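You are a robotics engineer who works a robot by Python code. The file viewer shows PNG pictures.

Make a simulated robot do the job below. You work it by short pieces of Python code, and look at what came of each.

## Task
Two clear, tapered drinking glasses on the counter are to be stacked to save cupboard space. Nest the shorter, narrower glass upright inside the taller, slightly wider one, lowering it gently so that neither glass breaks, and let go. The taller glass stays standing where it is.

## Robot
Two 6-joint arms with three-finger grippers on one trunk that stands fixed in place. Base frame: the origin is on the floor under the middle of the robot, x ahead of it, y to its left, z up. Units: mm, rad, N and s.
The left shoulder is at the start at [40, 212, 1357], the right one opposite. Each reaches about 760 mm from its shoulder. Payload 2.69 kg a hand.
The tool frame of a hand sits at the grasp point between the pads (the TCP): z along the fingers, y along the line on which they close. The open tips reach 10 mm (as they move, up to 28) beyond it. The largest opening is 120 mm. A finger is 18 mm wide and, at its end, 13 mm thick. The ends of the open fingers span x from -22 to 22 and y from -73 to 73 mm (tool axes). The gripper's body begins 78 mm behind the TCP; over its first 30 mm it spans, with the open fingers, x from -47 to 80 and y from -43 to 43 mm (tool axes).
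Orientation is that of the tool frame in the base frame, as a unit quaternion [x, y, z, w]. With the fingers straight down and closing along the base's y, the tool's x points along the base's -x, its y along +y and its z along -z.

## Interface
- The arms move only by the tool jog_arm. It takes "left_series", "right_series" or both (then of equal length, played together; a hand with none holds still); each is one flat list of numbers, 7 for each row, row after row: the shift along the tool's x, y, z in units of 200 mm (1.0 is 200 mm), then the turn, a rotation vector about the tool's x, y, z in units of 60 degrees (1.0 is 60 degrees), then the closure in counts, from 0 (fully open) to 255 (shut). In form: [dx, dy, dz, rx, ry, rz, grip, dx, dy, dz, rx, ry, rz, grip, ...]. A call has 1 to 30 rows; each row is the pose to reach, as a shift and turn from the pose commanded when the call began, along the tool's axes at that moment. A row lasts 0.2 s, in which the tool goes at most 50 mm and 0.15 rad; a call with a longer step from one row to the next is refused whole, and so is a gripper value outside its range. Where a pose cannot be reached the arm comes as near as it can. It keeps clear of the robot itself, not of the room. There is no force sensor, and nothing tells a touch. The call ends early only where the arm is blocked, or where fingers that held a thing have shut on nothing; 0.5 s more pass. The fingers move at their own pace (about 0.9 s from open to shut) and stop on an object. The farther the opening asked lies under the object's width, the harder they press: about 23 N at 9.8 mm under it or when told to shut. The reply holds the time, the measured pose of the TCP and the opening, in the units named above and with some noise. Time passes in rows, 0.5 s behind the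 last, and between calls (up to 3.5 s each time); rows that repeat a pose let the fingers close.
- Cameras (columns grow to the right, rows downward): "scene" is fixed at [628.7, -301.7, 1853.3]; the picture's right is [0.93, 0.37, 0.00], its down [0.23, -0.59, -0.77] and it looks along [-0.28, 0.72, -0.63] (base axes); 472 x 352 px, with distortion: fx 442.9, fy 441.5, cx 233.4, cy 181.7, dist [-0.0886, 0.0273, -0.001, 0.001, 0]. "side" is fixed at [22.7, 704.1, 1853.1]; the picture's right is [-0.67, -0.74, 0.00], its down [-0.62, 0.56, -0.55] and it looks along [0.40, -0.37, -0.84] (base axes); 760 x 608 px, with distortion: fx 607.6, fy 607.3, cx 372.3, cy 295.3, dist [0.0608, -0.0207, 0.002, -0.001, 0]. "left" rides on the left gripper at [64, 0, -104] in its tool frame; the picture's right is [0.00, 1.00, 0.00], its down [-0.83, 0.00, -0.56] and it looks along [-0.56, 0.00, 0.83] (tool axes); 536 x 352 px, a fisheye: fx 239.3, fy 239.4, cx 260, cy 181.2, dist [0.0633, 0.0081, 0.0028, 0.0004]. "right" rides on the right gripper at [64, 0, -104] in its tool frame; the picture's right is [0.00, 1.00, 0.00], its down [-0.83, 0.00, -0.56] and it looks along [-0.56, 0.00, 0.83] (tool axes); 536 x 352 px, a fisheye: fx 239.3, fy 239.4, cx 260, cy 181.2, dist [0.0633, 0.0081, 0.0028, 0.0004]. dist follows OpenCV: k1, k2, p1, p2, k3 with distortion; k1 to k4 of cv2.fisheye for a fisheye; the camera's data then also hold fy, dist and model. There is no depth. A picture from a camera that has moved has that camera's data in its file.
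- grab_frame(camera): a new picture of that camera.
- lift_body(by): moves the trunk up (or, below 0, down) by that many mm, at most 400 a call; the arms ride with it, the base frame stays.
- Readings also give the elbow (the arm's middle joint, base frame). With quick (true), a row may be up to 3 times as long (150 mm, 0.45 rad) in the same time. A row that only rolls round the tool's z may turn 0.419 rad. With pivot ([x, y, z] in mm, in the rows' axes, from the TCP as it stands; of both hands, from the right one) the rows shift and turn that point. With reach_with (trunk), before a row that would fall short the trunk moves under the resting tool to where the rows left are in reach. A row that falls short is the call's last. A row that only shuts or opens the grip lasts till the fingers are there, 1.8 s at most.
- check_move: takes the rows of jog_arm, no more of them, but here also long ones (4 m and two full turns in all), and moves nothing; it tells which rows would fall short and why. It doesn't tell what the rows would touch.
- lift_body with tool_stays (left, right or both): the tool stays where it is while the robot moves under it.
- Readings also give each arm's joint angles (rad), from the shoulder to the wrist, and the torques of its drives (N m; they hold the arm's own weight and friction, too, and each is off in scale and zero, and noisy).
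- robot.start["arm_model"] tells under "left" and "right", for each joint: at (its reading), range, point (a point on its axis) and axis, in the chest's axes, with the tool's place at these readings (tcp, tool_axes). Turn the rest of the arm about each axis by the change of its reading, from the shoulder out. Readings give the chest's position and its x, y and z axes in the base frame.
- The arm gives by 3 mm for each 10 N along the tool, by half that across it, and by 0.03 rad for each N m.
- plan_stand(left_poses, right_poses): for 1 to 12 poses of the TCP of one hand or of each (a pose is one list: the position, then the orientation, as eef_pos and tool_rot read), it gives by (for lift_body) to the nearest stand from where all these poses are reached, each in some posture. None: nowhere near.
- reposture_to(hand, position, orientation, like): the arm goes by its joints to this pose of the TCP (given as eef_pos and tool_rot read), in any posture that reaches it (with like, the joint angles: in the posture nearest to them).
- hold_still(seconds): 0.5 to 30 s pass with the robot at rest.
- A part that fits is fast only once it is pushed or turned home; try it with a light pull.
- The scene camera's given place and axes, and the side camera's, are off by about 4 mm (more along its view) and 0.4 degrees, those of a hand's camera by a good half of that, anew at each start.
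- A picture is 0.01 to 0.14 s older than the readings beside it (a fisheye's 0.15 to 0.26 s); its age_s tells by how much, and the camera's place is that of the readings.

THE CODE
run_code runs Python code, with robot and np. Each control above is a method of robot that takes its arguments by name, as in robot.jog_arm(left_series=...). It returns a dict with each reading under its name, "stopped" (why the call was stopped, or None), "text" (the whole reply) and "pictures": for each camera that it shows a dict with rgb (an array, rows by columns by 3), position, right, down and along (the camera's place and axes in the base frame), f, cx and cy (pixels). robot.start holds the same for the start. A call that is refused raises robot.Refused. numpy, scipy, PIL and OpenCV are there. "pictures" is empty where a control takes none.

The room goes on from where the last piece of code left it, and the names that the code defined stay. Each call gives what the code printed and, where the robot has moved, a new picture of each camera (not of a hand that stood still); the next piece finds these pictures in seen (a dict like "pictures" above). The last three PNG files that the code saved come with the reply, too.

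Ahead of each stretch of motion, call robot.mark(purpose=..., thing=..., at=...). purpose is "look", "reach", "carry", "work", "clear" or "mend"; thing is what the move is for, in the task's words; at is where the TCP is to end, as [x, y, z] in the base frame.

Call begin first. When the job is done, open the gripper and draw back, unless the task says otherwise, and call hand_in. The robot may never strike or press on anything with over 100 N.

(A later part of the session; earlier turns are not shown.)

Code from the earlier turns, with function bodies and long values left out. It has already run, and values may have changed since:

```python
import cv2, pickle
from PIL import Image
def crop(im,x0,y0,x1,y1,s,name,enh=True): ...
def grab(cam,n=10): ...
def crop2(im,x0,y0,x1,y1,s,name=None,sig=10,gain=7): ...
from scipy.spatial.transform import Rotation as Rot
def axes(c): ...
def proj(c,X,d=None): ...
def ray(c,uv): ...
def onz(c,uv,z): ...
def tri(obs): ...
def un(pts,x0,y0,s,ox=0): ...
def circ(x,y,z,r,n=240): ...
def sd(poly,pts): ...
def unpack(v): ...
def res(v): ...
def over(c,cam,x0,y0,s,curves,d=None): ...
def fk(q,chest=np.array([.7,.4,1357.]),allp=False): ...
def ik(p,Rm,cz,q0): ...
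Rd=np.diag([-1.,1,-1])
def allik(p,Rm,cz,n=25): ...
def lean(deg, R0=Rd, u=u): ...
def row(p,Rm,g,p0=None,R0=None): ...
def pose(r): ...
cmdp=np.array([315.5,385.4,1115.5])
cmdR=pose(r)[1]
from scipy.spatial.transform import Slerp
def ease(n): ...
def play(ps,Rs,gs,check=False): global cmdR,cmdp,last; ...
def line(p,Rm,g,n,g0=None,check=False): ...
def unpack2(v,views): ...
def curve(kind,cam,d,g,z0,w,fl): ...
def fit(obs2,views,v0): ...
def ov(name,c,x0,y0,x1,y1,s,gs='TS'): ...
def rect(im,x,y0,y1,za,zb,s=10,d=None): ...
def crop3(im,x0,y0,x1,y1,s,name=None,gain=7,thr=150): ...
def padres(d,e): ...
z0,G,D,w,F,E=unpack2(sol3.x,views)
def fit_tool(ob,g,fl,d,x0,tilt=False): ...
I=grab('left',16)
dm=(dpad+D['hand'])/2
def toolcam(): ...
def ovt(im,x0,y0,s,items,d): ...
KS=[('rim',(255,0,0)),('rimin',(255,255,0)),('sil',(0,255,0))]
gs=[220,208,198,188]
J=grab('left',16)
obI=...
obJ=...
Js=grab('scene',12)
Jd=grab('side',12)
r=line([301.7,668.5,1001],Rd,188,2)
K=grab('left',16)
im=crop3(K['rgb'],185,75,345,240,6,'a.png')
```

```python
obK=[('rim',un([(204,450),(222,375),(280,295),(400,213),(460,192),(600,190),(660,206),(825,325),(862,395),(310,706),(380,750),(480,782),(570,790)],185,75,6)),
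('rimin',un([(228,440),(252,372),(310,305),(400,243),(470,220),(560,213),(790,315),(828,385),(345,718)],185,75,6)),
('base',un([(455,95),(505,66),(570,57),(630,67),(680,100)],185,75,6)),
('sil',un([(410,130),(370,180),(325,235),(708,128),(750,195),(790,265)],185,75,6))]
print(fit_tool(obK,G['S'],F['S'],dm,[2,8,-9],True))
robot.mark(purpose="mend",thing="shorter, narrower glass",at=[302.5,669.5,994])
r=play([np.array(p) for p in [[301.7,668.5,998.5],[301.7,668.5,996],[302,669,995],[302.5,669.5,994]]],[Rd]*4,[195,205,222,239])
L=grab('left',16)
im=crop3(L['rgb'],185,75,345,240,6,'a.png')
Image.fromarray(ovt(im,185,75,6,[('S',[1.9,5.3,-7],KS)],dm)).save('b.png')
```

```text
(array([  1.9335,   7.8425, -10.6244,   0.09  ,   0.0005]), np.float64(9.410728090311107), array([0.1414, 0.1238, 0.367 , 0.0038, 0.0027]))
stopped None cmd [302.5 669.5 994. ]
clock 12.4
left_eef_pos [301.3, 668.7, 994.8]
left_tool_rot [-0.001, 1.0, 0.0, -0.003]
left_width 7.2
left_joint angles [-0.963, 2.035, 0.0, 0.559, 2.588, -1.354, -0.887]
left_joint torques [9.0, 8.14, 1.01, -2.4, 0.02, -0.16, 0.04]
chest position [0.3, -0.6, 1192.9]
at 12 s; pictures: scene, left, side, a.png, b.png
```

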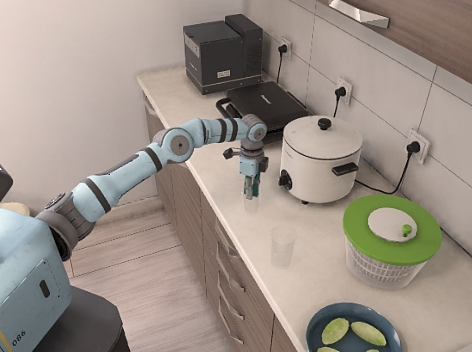

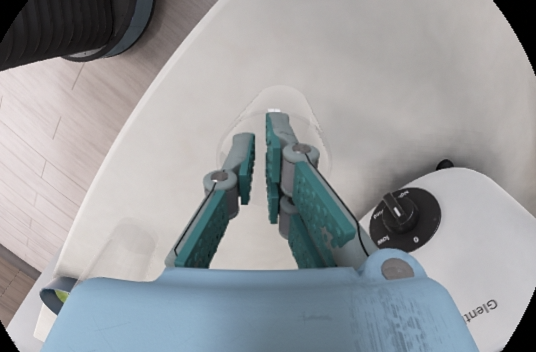

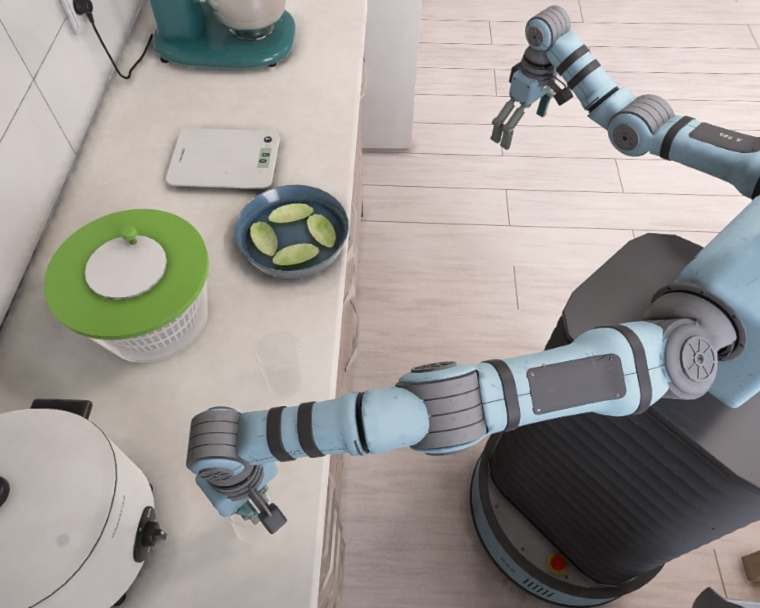

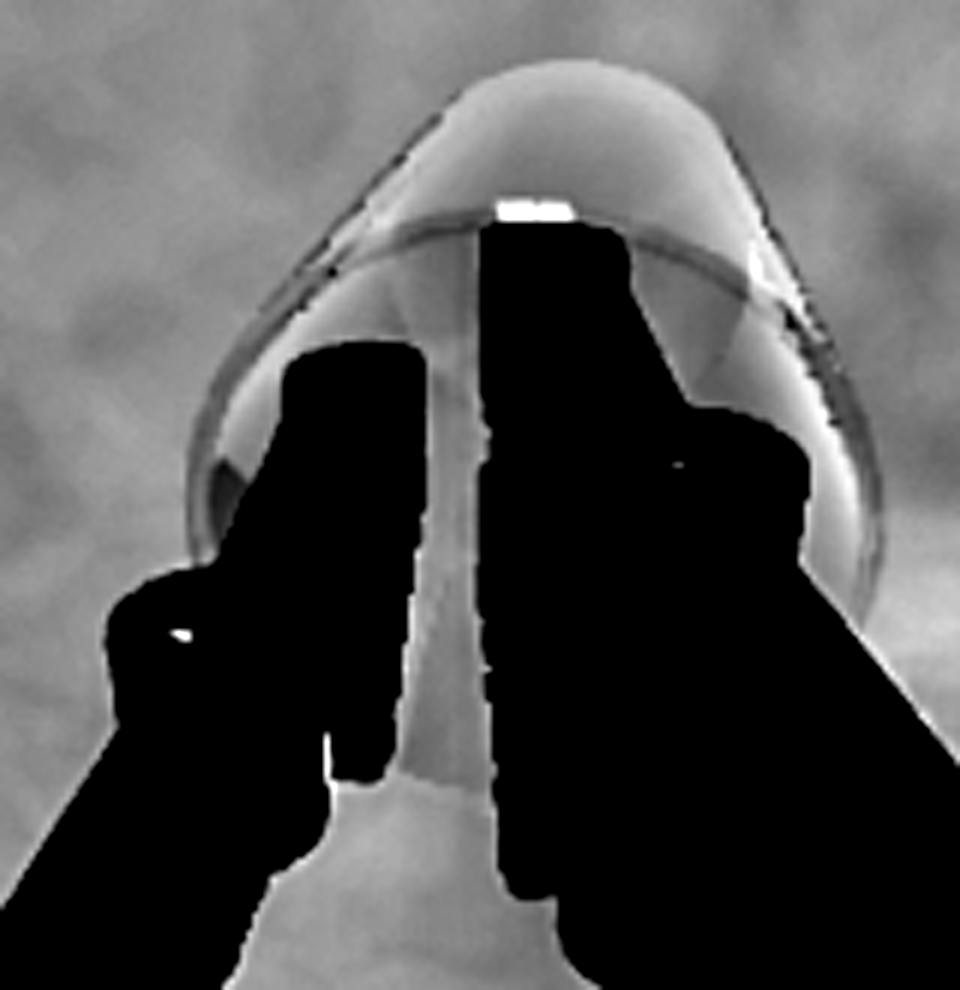

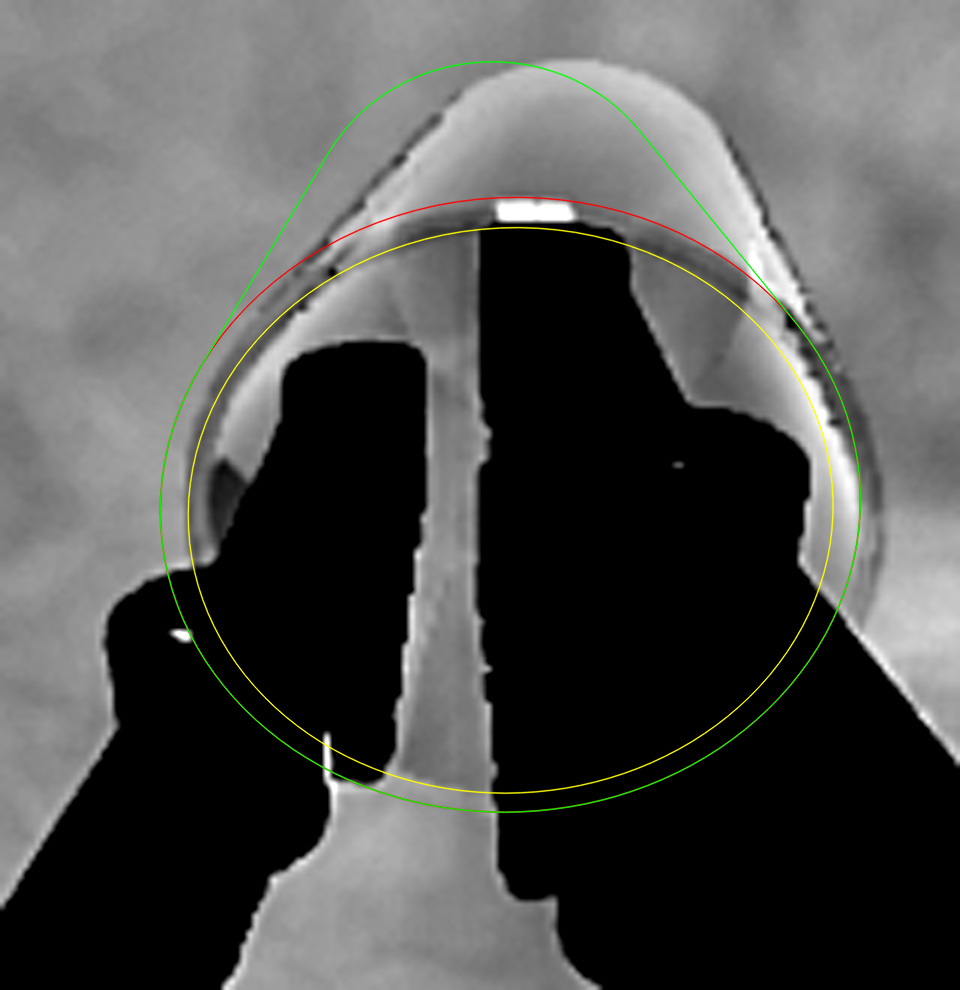

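```python
obL=[('rim',un([(184,510),(192,430),(222,360),(275,298),(410,220),(470,204),(620,211),(690,234),(745,266),(840,370),(875,445),(886,520),(872,600),(410,781),(470,796),(188,555)],185,75,6)),
('rimin',un([(206,500),(218,435),(255,365),(305,312),(410,250),(470,231),(640,249),(700,274),(745,303),(815,385),(852,460),(860,540)],185,75,6)),
('base',un([(465,92),(515,66),(578,57),(640,69),(695,103)],185,75,6)),
('sil',un([(432,114),(390,166),(330,234),(735,145),(770,212),(810,290)],185,75,6))]
x,_,_=fit_tool(obL,G['S'],F['S'],dm,[2,8,-6],True); print(x,'base',x[:3]+Rot.from_rotvec([x[3],x[4],0]).apply([0,0,-86.3]))
for deg in [0,1,1.5,2]:
    print(deg,play([np.array([302.5,675,993]),np.array([302.5,680,991]),np.array([302.5,680,984]),np.array([302.5,680,995])],[lean(deg)]*4,[239]*4,check=True), ik(np.array([302.5,680,984]),lean(deg),1193,r['left_joint angles']))
```

```text
[ 1.9332  6.8957 -6.6844  0.118   0.0116] base [  0.9341  17.0589 -92.378 ]
0 left hand would fall short: row 4 (row 4: joint 1 at its end (1 is at the shoulder); short by 7.0 mm and 0.0 rad; another posture of the arm reaches the last pose; with reach_with the robot looks for a place from which the rows are in reach) (array([-1.1519,  2.0513,  0.    ,  0.4012,  2.7655, -1.3771, -0.98  ]), np.float64(2.4693280298975897))
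1 every row is in reach (array([-1.1458,  2.0504,  0.    ,  0.4083,  2.7586, -1.3654, -0.9769]), np.float64(2.787784426737156e-13))
1.5 every row is in reach (array([-1.0836,  2.0393,  0.    ,  0.4715,  2.697 , -1.3303, -0.9497]), np.float64(4.5006548296963123e-13))
2 every row is in reach (array([-1.0328,  2.029 ,  0.    ,  0.5222,  2.6447, -1.3023, -0.9247]), np.float64(3.2566400160563086e-13))
at 12 s; pictures: scene, side
```

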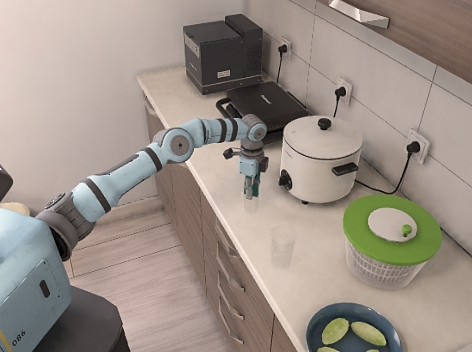

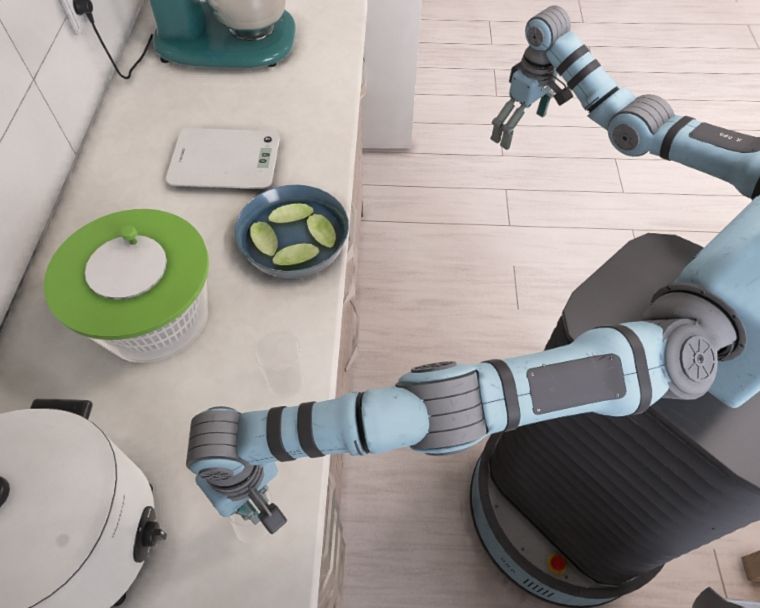

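```python
ps=[np.array(p) for p in [[302.3,672.5,993.8],[302,677,993],[301.7,680.5,990],[301.6,681.4,986],[301.6,681.4,983.5]]]
Rs=[lean(a) for a in [.5,1.3,1.9,2,2]]
print(play(ps,Rs,[239]*5,check=True))
robot.mark(purpose="mend",thing="shorter, narrower glass",at=[301.6,681.4,983.5])
r=play(ps,Rs,[239]*5)
M=grab('left',16)
im=crop3(M['rgb'],185,75,345,240,6,'a.png')
Image.fromarray(ovt(im,185,75,6,[('S',[1.9,5.3,3],KS)],dm)).save('b.png')
```

```text
every row is in reach
stopped None cmd [301.6 681.4 983.5]
clock 13.6
left_eef_pos [300.6, 681.1, 982.8]
left_tool_rot [-0.001, 1.0, 0.011, 0.007]
left_width 7.5
left_joint angles [-1.051, 2.03, 0.0, 0.497, 2.663, -1.319, -0.937]
left_joint torques [9.74, 7.17, 0.91, -2.75, -0.14, 0.03, 0.04]
chest position [0.5, -0.6, 1192.9]
at 14 s; pictures: scene, left, side, a.png, b.png
```

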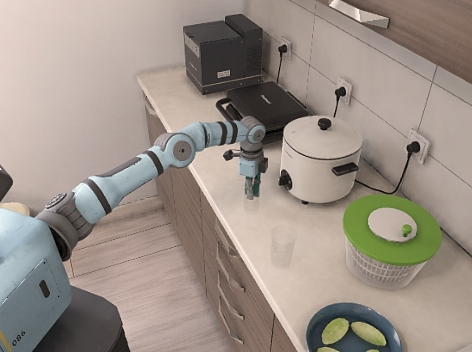

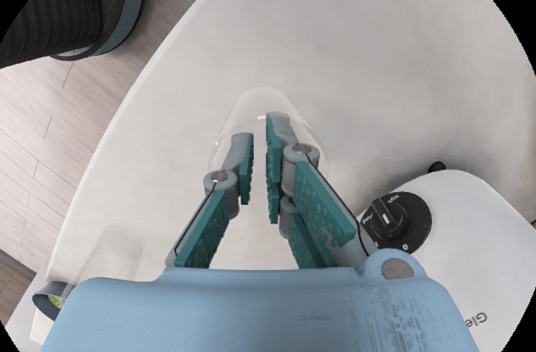

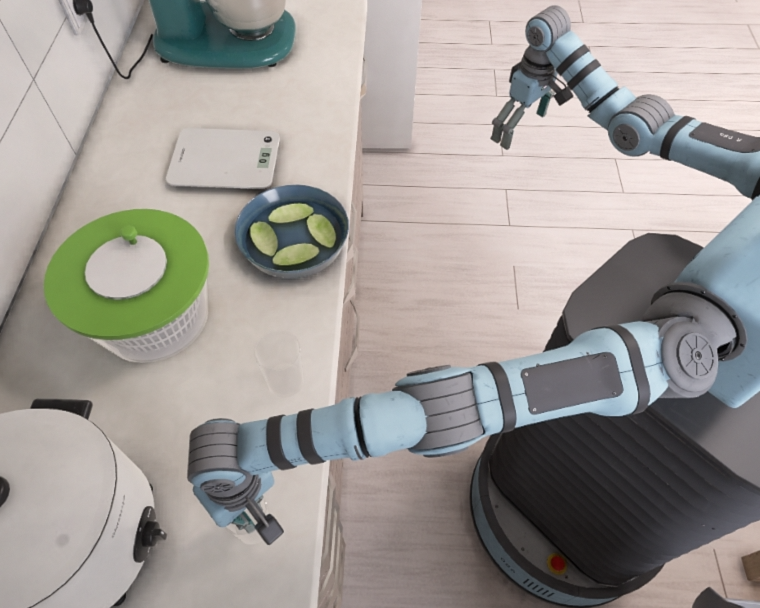

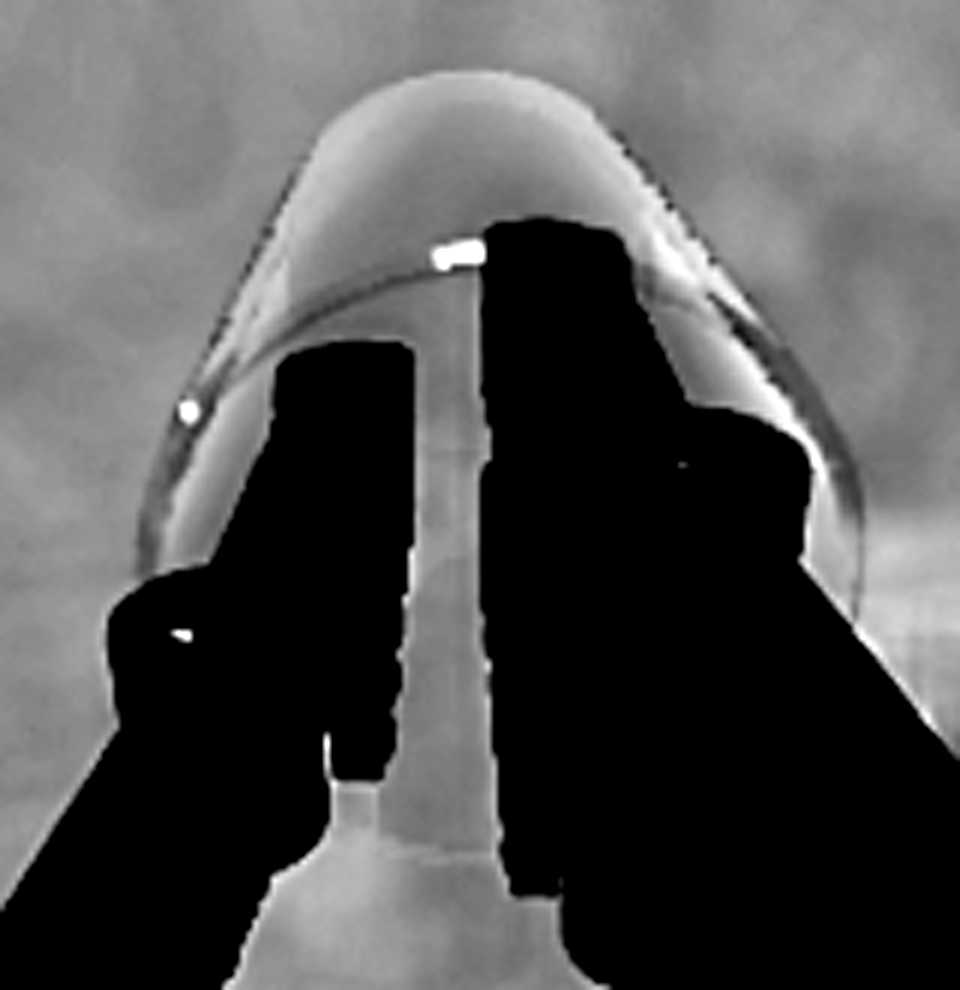

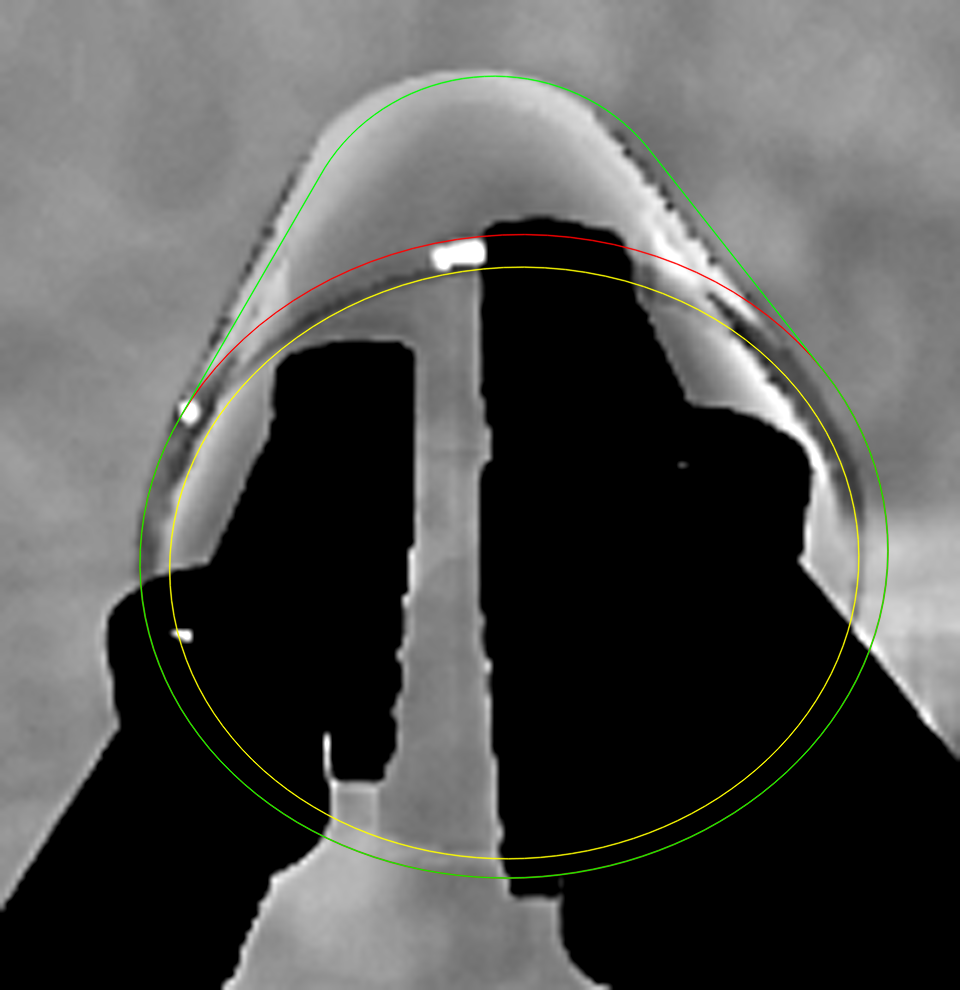

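```python
robot.mark(purpose="mend",thing="shorter, narrower glass",at=[301.6,681.4,983.5])
r=play([cmdp]*2,[cmdR]*2,[225,215])
N=grab('left',16)
im=crop3(N['rgb'],185,75,345,240,6,'a.png')
Image.fromarray(ovt(im,185,75,6,[('S',[1.9,5.3,3],KS)],dm)).save('b.png')
Image.fromarray(np.hstack([rect(N['rgb'],9,-45,5,-50,40),rect(N['rgb'],22,-5,45,-50,40)])).save('c.png')
```

```text
stopped None cmd [301.6 681.4 983.5]
clock 14.6
left_eef_pos [300.0, 681.0, 984.1]
left_tool_rot [-0.001, 1.0, 0.016, 0.006]
left_width 16.4
left_joint angles [-1.012, 2.025, 0.0, 0.532, 2.62, -1.304, -0.916]
left_joint torques [8.94, 6.39, 0.88, -2.08, -0.11, -0.26, 0.04]
chest position [0.5, -0.7, 1192.9]
at 15 s; pictures: scene, left, side, a.png, b.png, c.png
```

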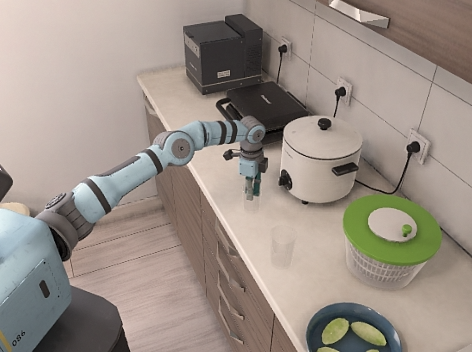

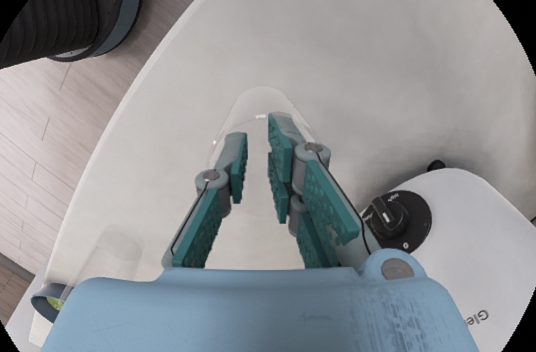

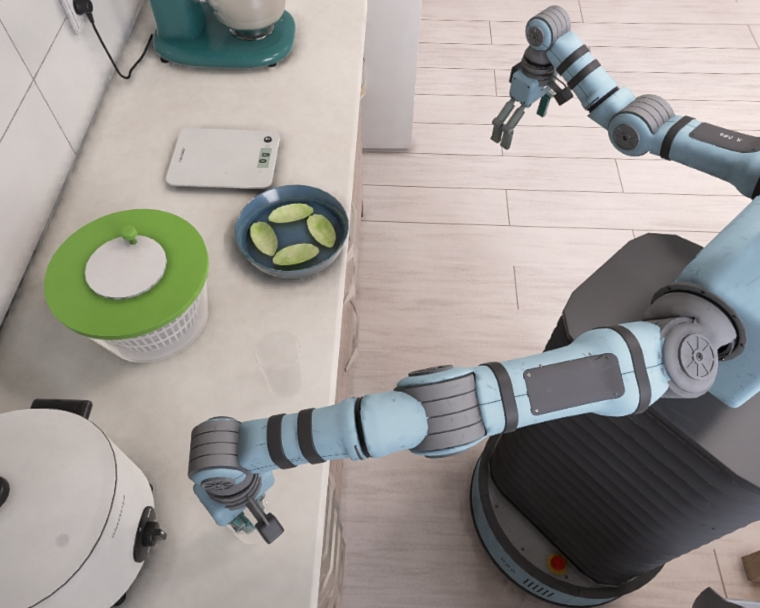

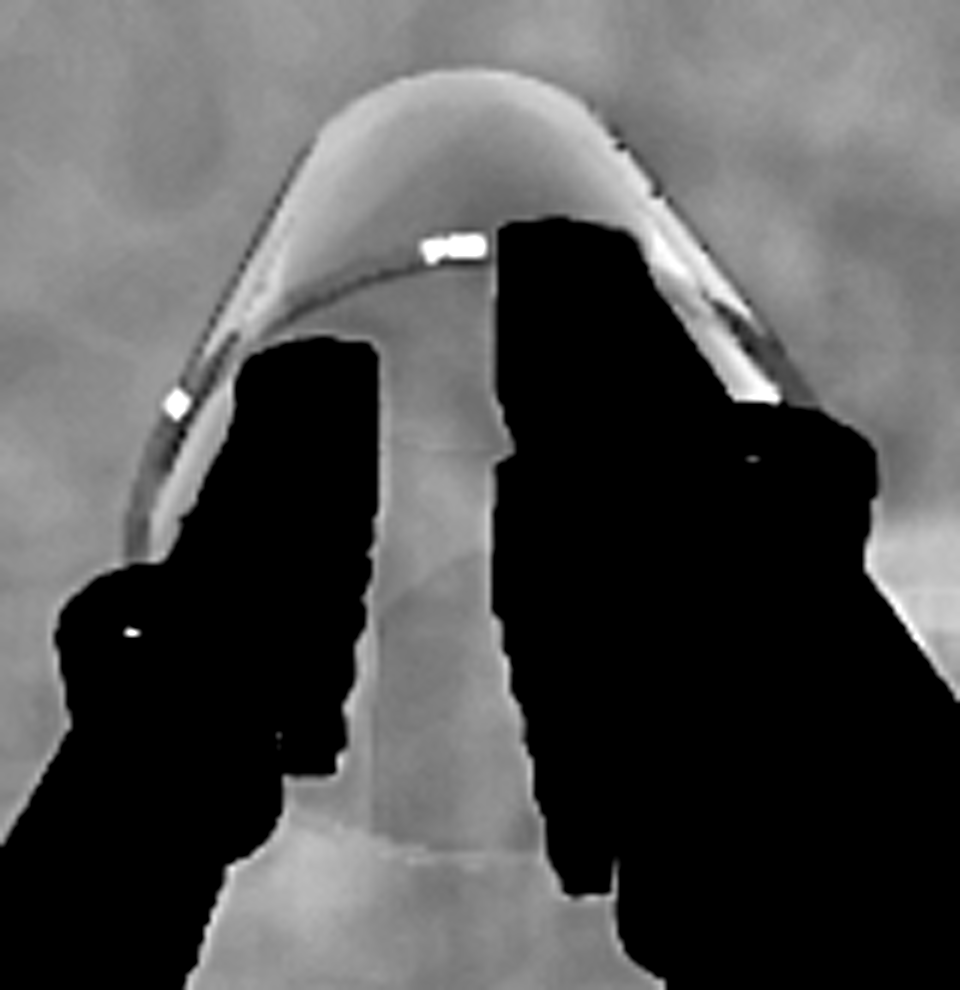

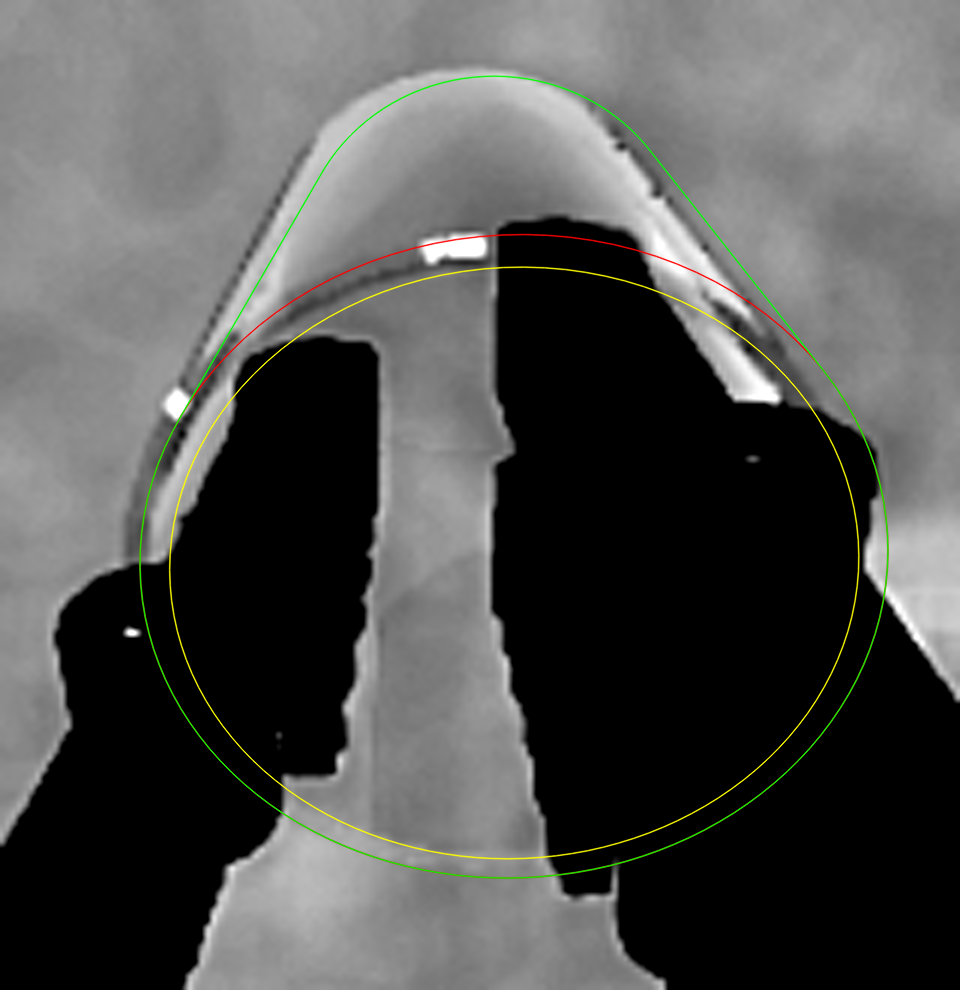

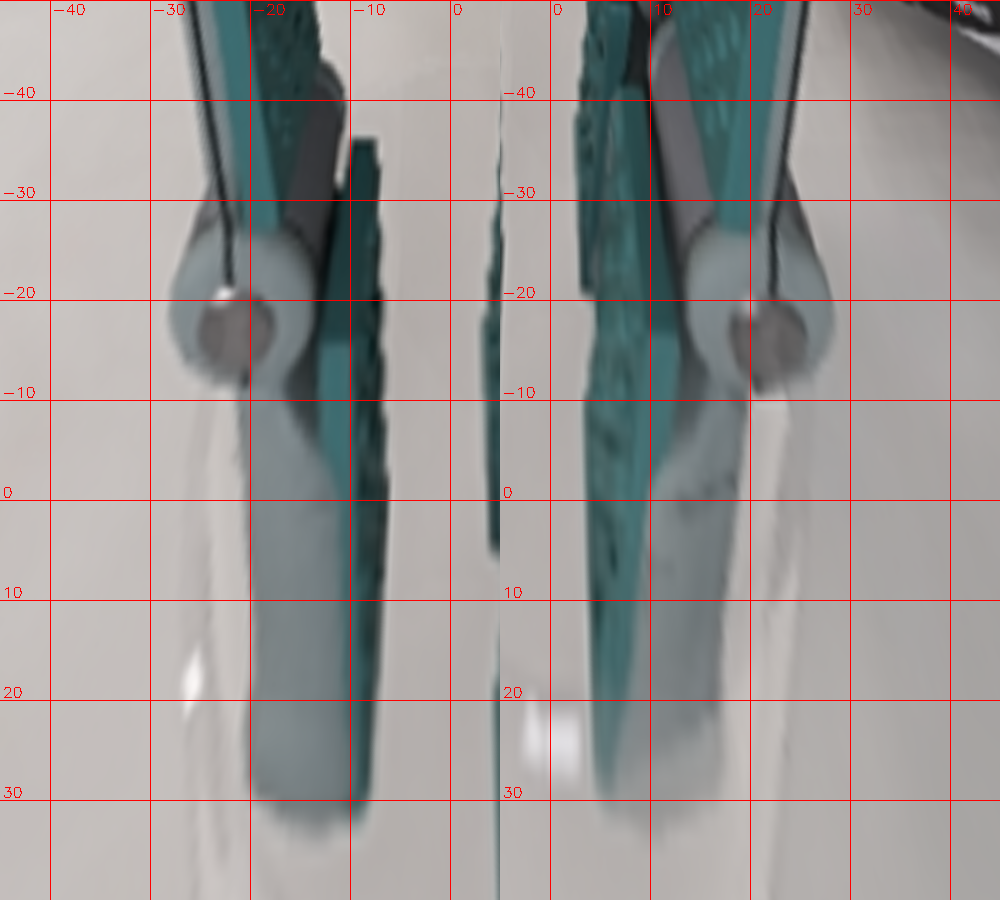

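```python
obN=[('rim',un([(122,550),(130,490),(152,430),(330,272),(390,246),(770,335),(815,395),(400,866),(470,872)],185,75,6)),
('rimin',un([(150,545),(160,490),(185,440),(225,382),(300,322),(360,286),(420,268),(470,262),(735,340),(775,390),(400,847),(470,853)],185,75,6)),
('base',un([(345,110),(400,78),(465,66),(530,76),(580,102)],185,75,6)),
('sil',un([(300,165),(262,235),(205,340),(625,142),(660,188),(715,260)],185,75,6))]
xN=fit_tool(obN,G['S'],F['S'],dm,[2,4,2],True)[0]; print(xN)
def tiltcam(v):
    cam=toolcam(); c=dict(cam)
    Rt=Rot.from_rotvec([v[3],v[4],0]).as_matrix().T; o=np.array(v[:3])
    for k in ['right','down','along']: c[k]=Rt@cam[k]
    c['position']=Rt@(cam['position']-o)+o
    return c
def ovt(im,x0,y0,s,items,d):
    im=np.ascontiguousarray(im).copy()
    for g,c,ks in items:
        c=np.r_[c,0,0][:5]
        for k,col in ks:
            p=(curve(k,tiltcam(c),d,[c[0],c[1],*G[g][2:]],c[2]-G[g][2],w,F[g])-[x0,y0]+.5)*s-.5
            cv2.polylines(im,[np.round(p*16).astype(np.int32)],False,col,1,cv2.LINE_AA,4)
    return im
robot.mark(purpose="carry",thing="shorter, narrower glass",at=[301.6,681.4,991.5])
r=line([301.6,681.4,991.5],cmdR,215,2)
O=grab('left',16)
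im=crop3(O['rgb'],185,75,345,240,6,'a.png')
Image.fromarray(ovt(im,185,75,6,[('S',xN,KS)],dm)).save('b.png')
Image.fromarray(np.hstack([rect(O['rgb'],9,-45,5,-50,40),rect(O['rgb'],22,-5,45,-50,40)])).save('c.png')
```

```text
[ 1.8659  3.6083  2.5527 -0.0178  0.0097]
stopped None cmd [301.6 681.4 991.5]
clock 15.4
left_eef_pos [301.2, 680.6, 990.0]
left_tool_rot [0.0, 1.0, 0.016, 0.005]
left_width 16.4
left_joint angles [-1.0, 2.03, 0.0, 0.52, 2.613, -1.325, -0.916]
left_joint torques [9.37, 8.17, 0.91, -2.67, -0.1, 0.11, 0.08]
chest position [0.5, -0.5, 1192.9]
at 15 s; pictures: scene, left, side, a.png, b.png, c.png
```

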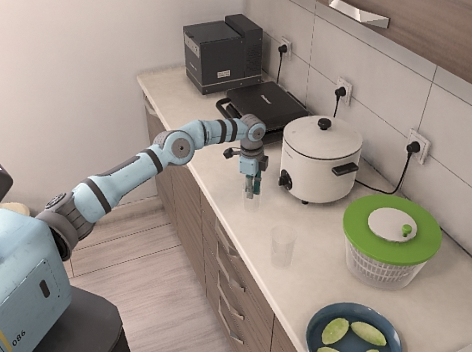

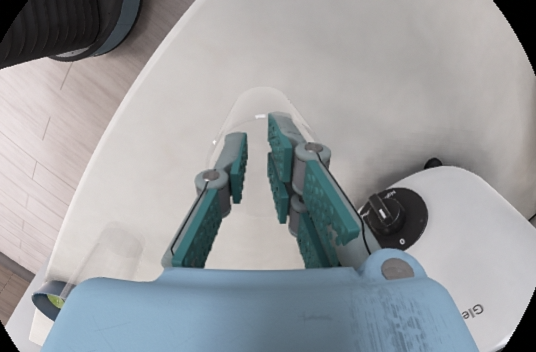

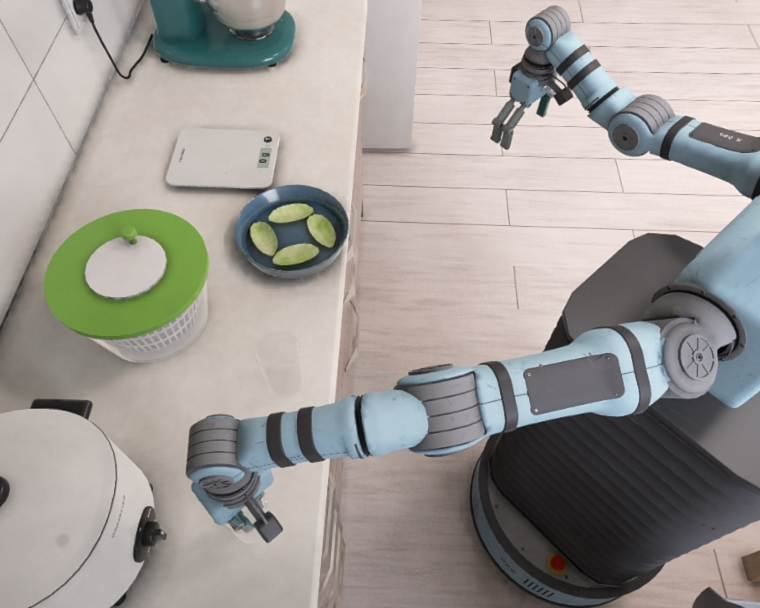

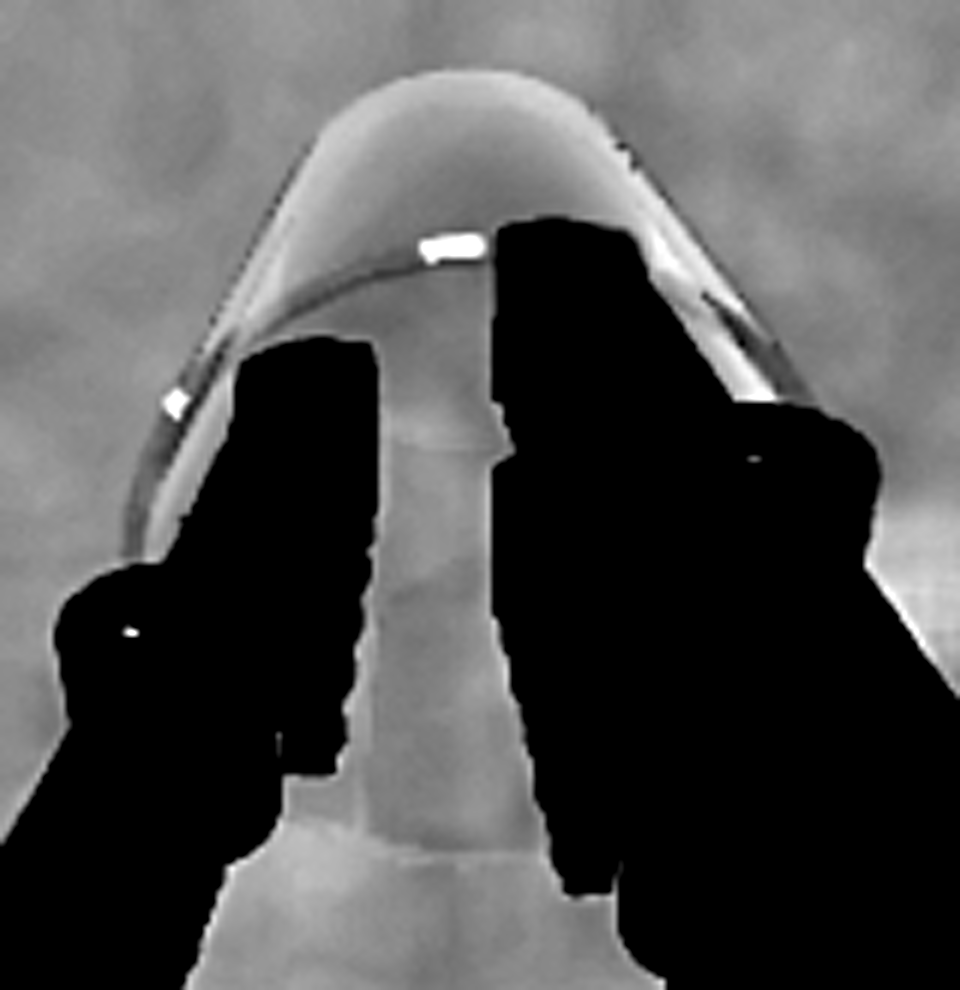

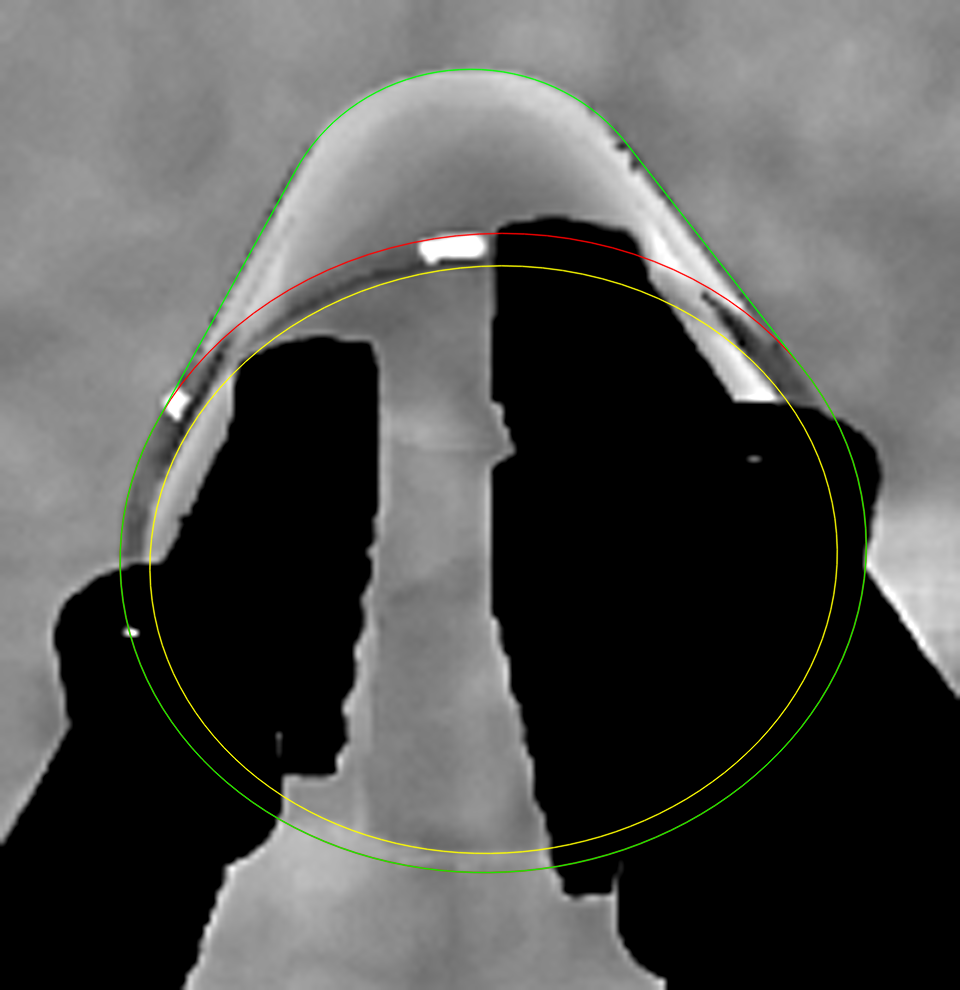

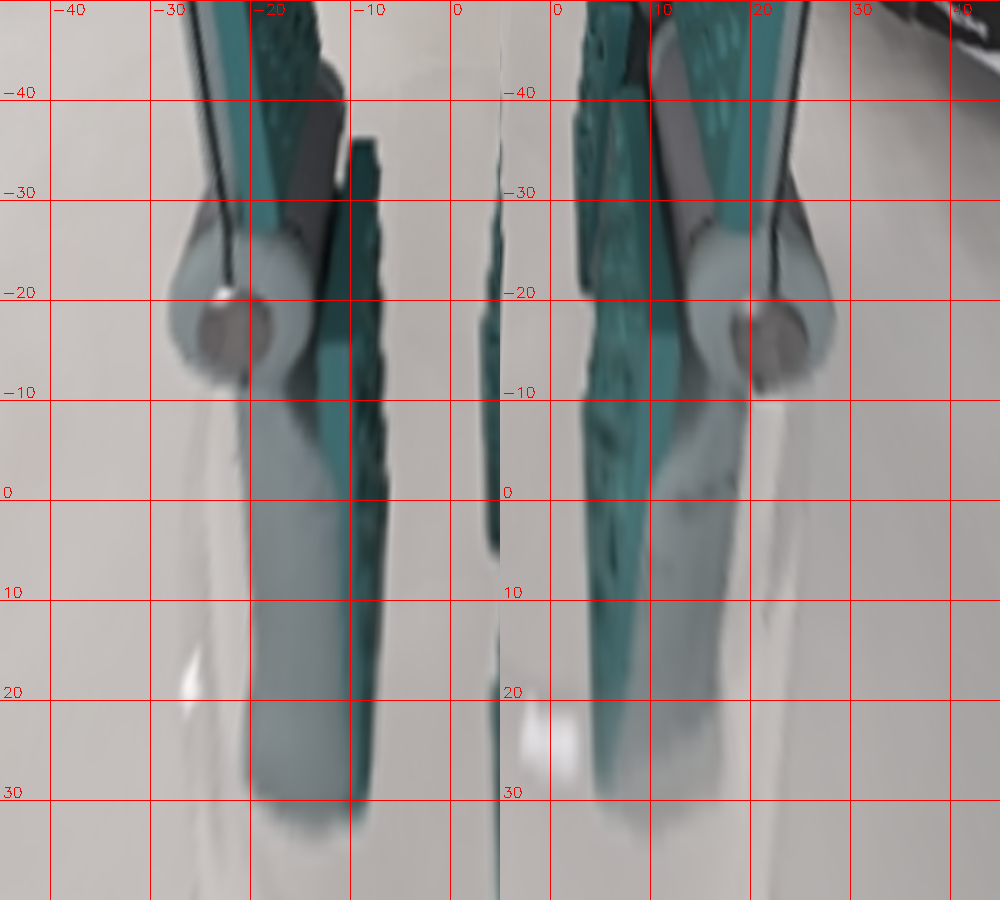

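```python
Rc=Rot.from_rotvec([.022,-.0115,0]).as_matrix()@Rd
n=14; t=np.arange(1,n+1)/n
sm=lambda t:(lambda u:u*u*(3-2*u))(np.clip(t,0,1))
goal=np.array([451.8,503.8,1112.])
ps=[np.r_[cmdp[:2]+(goal-cmdp)[:2]*sm(k),cmdp[2]+(goal-cmdp)[2]*sm(k/.66)] for k in t]
sl=Slerp([0,1],Rot.from_matrix([cmdR,Rc])); Rs=[sl(sm(k)).as_matrix() for k in t]
print([(round(np.linalg.norm((p-goal)[:2])),round(p[2]-85-1012)) for p in ps])
chk=play(ps,Rs,[215]*n,check=True); print(chk)
if chk.startswith('every'):
    robot.mark(purpose="carry",thing="shorter, narrower glass",at=goal.tolist())
    r=play(ps,Rs,[215]*n)
    Q=grab('left',20)
    im=crop3(Q['rgb'],185,55,345,235,6,'a.png')
    pp,RR=pose(r); Tt=Rd@RR.T@(np.array([453.1,507.3,1011.7])-pp); rv=Rot.from_matrix(Rd@RR.T).as_rotvec(); print(Tt,rv)
    Image.fromarray(ovt(im,185,55,6,[('S',xN,KS),('T',np.r_[Tt,rv[:2]],[('rim',(0,255,255)),('rimin',(0,0,255)),('base',(255,0,255))])],dm)).save('b.png')
    Qs=grab('scene',16); Qd=grab('side',16)
    Image.fromarray(np.hstack([crop3(Qs['rgb'],255,175,320,275,10,thr=130),crop3(Qd['rgb'],220,290,320,401,9)[np.r_[0:999,998]]])).save('c.png')
```

```text
[(229, -102), (220, -91), (205, -76), (186, -57), (165, -38), (141, -19), (116, -3), (92, 9), (68, 15), (46, 15), (27, 15), (13, 15), (3, 15), (0, 15)]
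every row is in reach
stopped None cmd [ 451.8  503.8 1112. ]
clock 18.5
left_eef_pos [450.8, 503.5, 1111.1]
left_tool_rot [0.0, 1.0, 0.013, 0.005]
left_width 16.4
left_joint angles [-0.853, 2.52, 0.0, 0.716, 2.73, -1.461, -0.452]
left_joint torques [14.39, 6.09, 0.9, -3.14, -0.05, 0.02, 0.02]
chest position [0.7, 0.8, 1192.7]
[  1.3056   1.2145 -99.4832] [-0.026  0.01   0.   ]
at 19 s; pictures: scene, left, side, a.png, b.png, c.png
```

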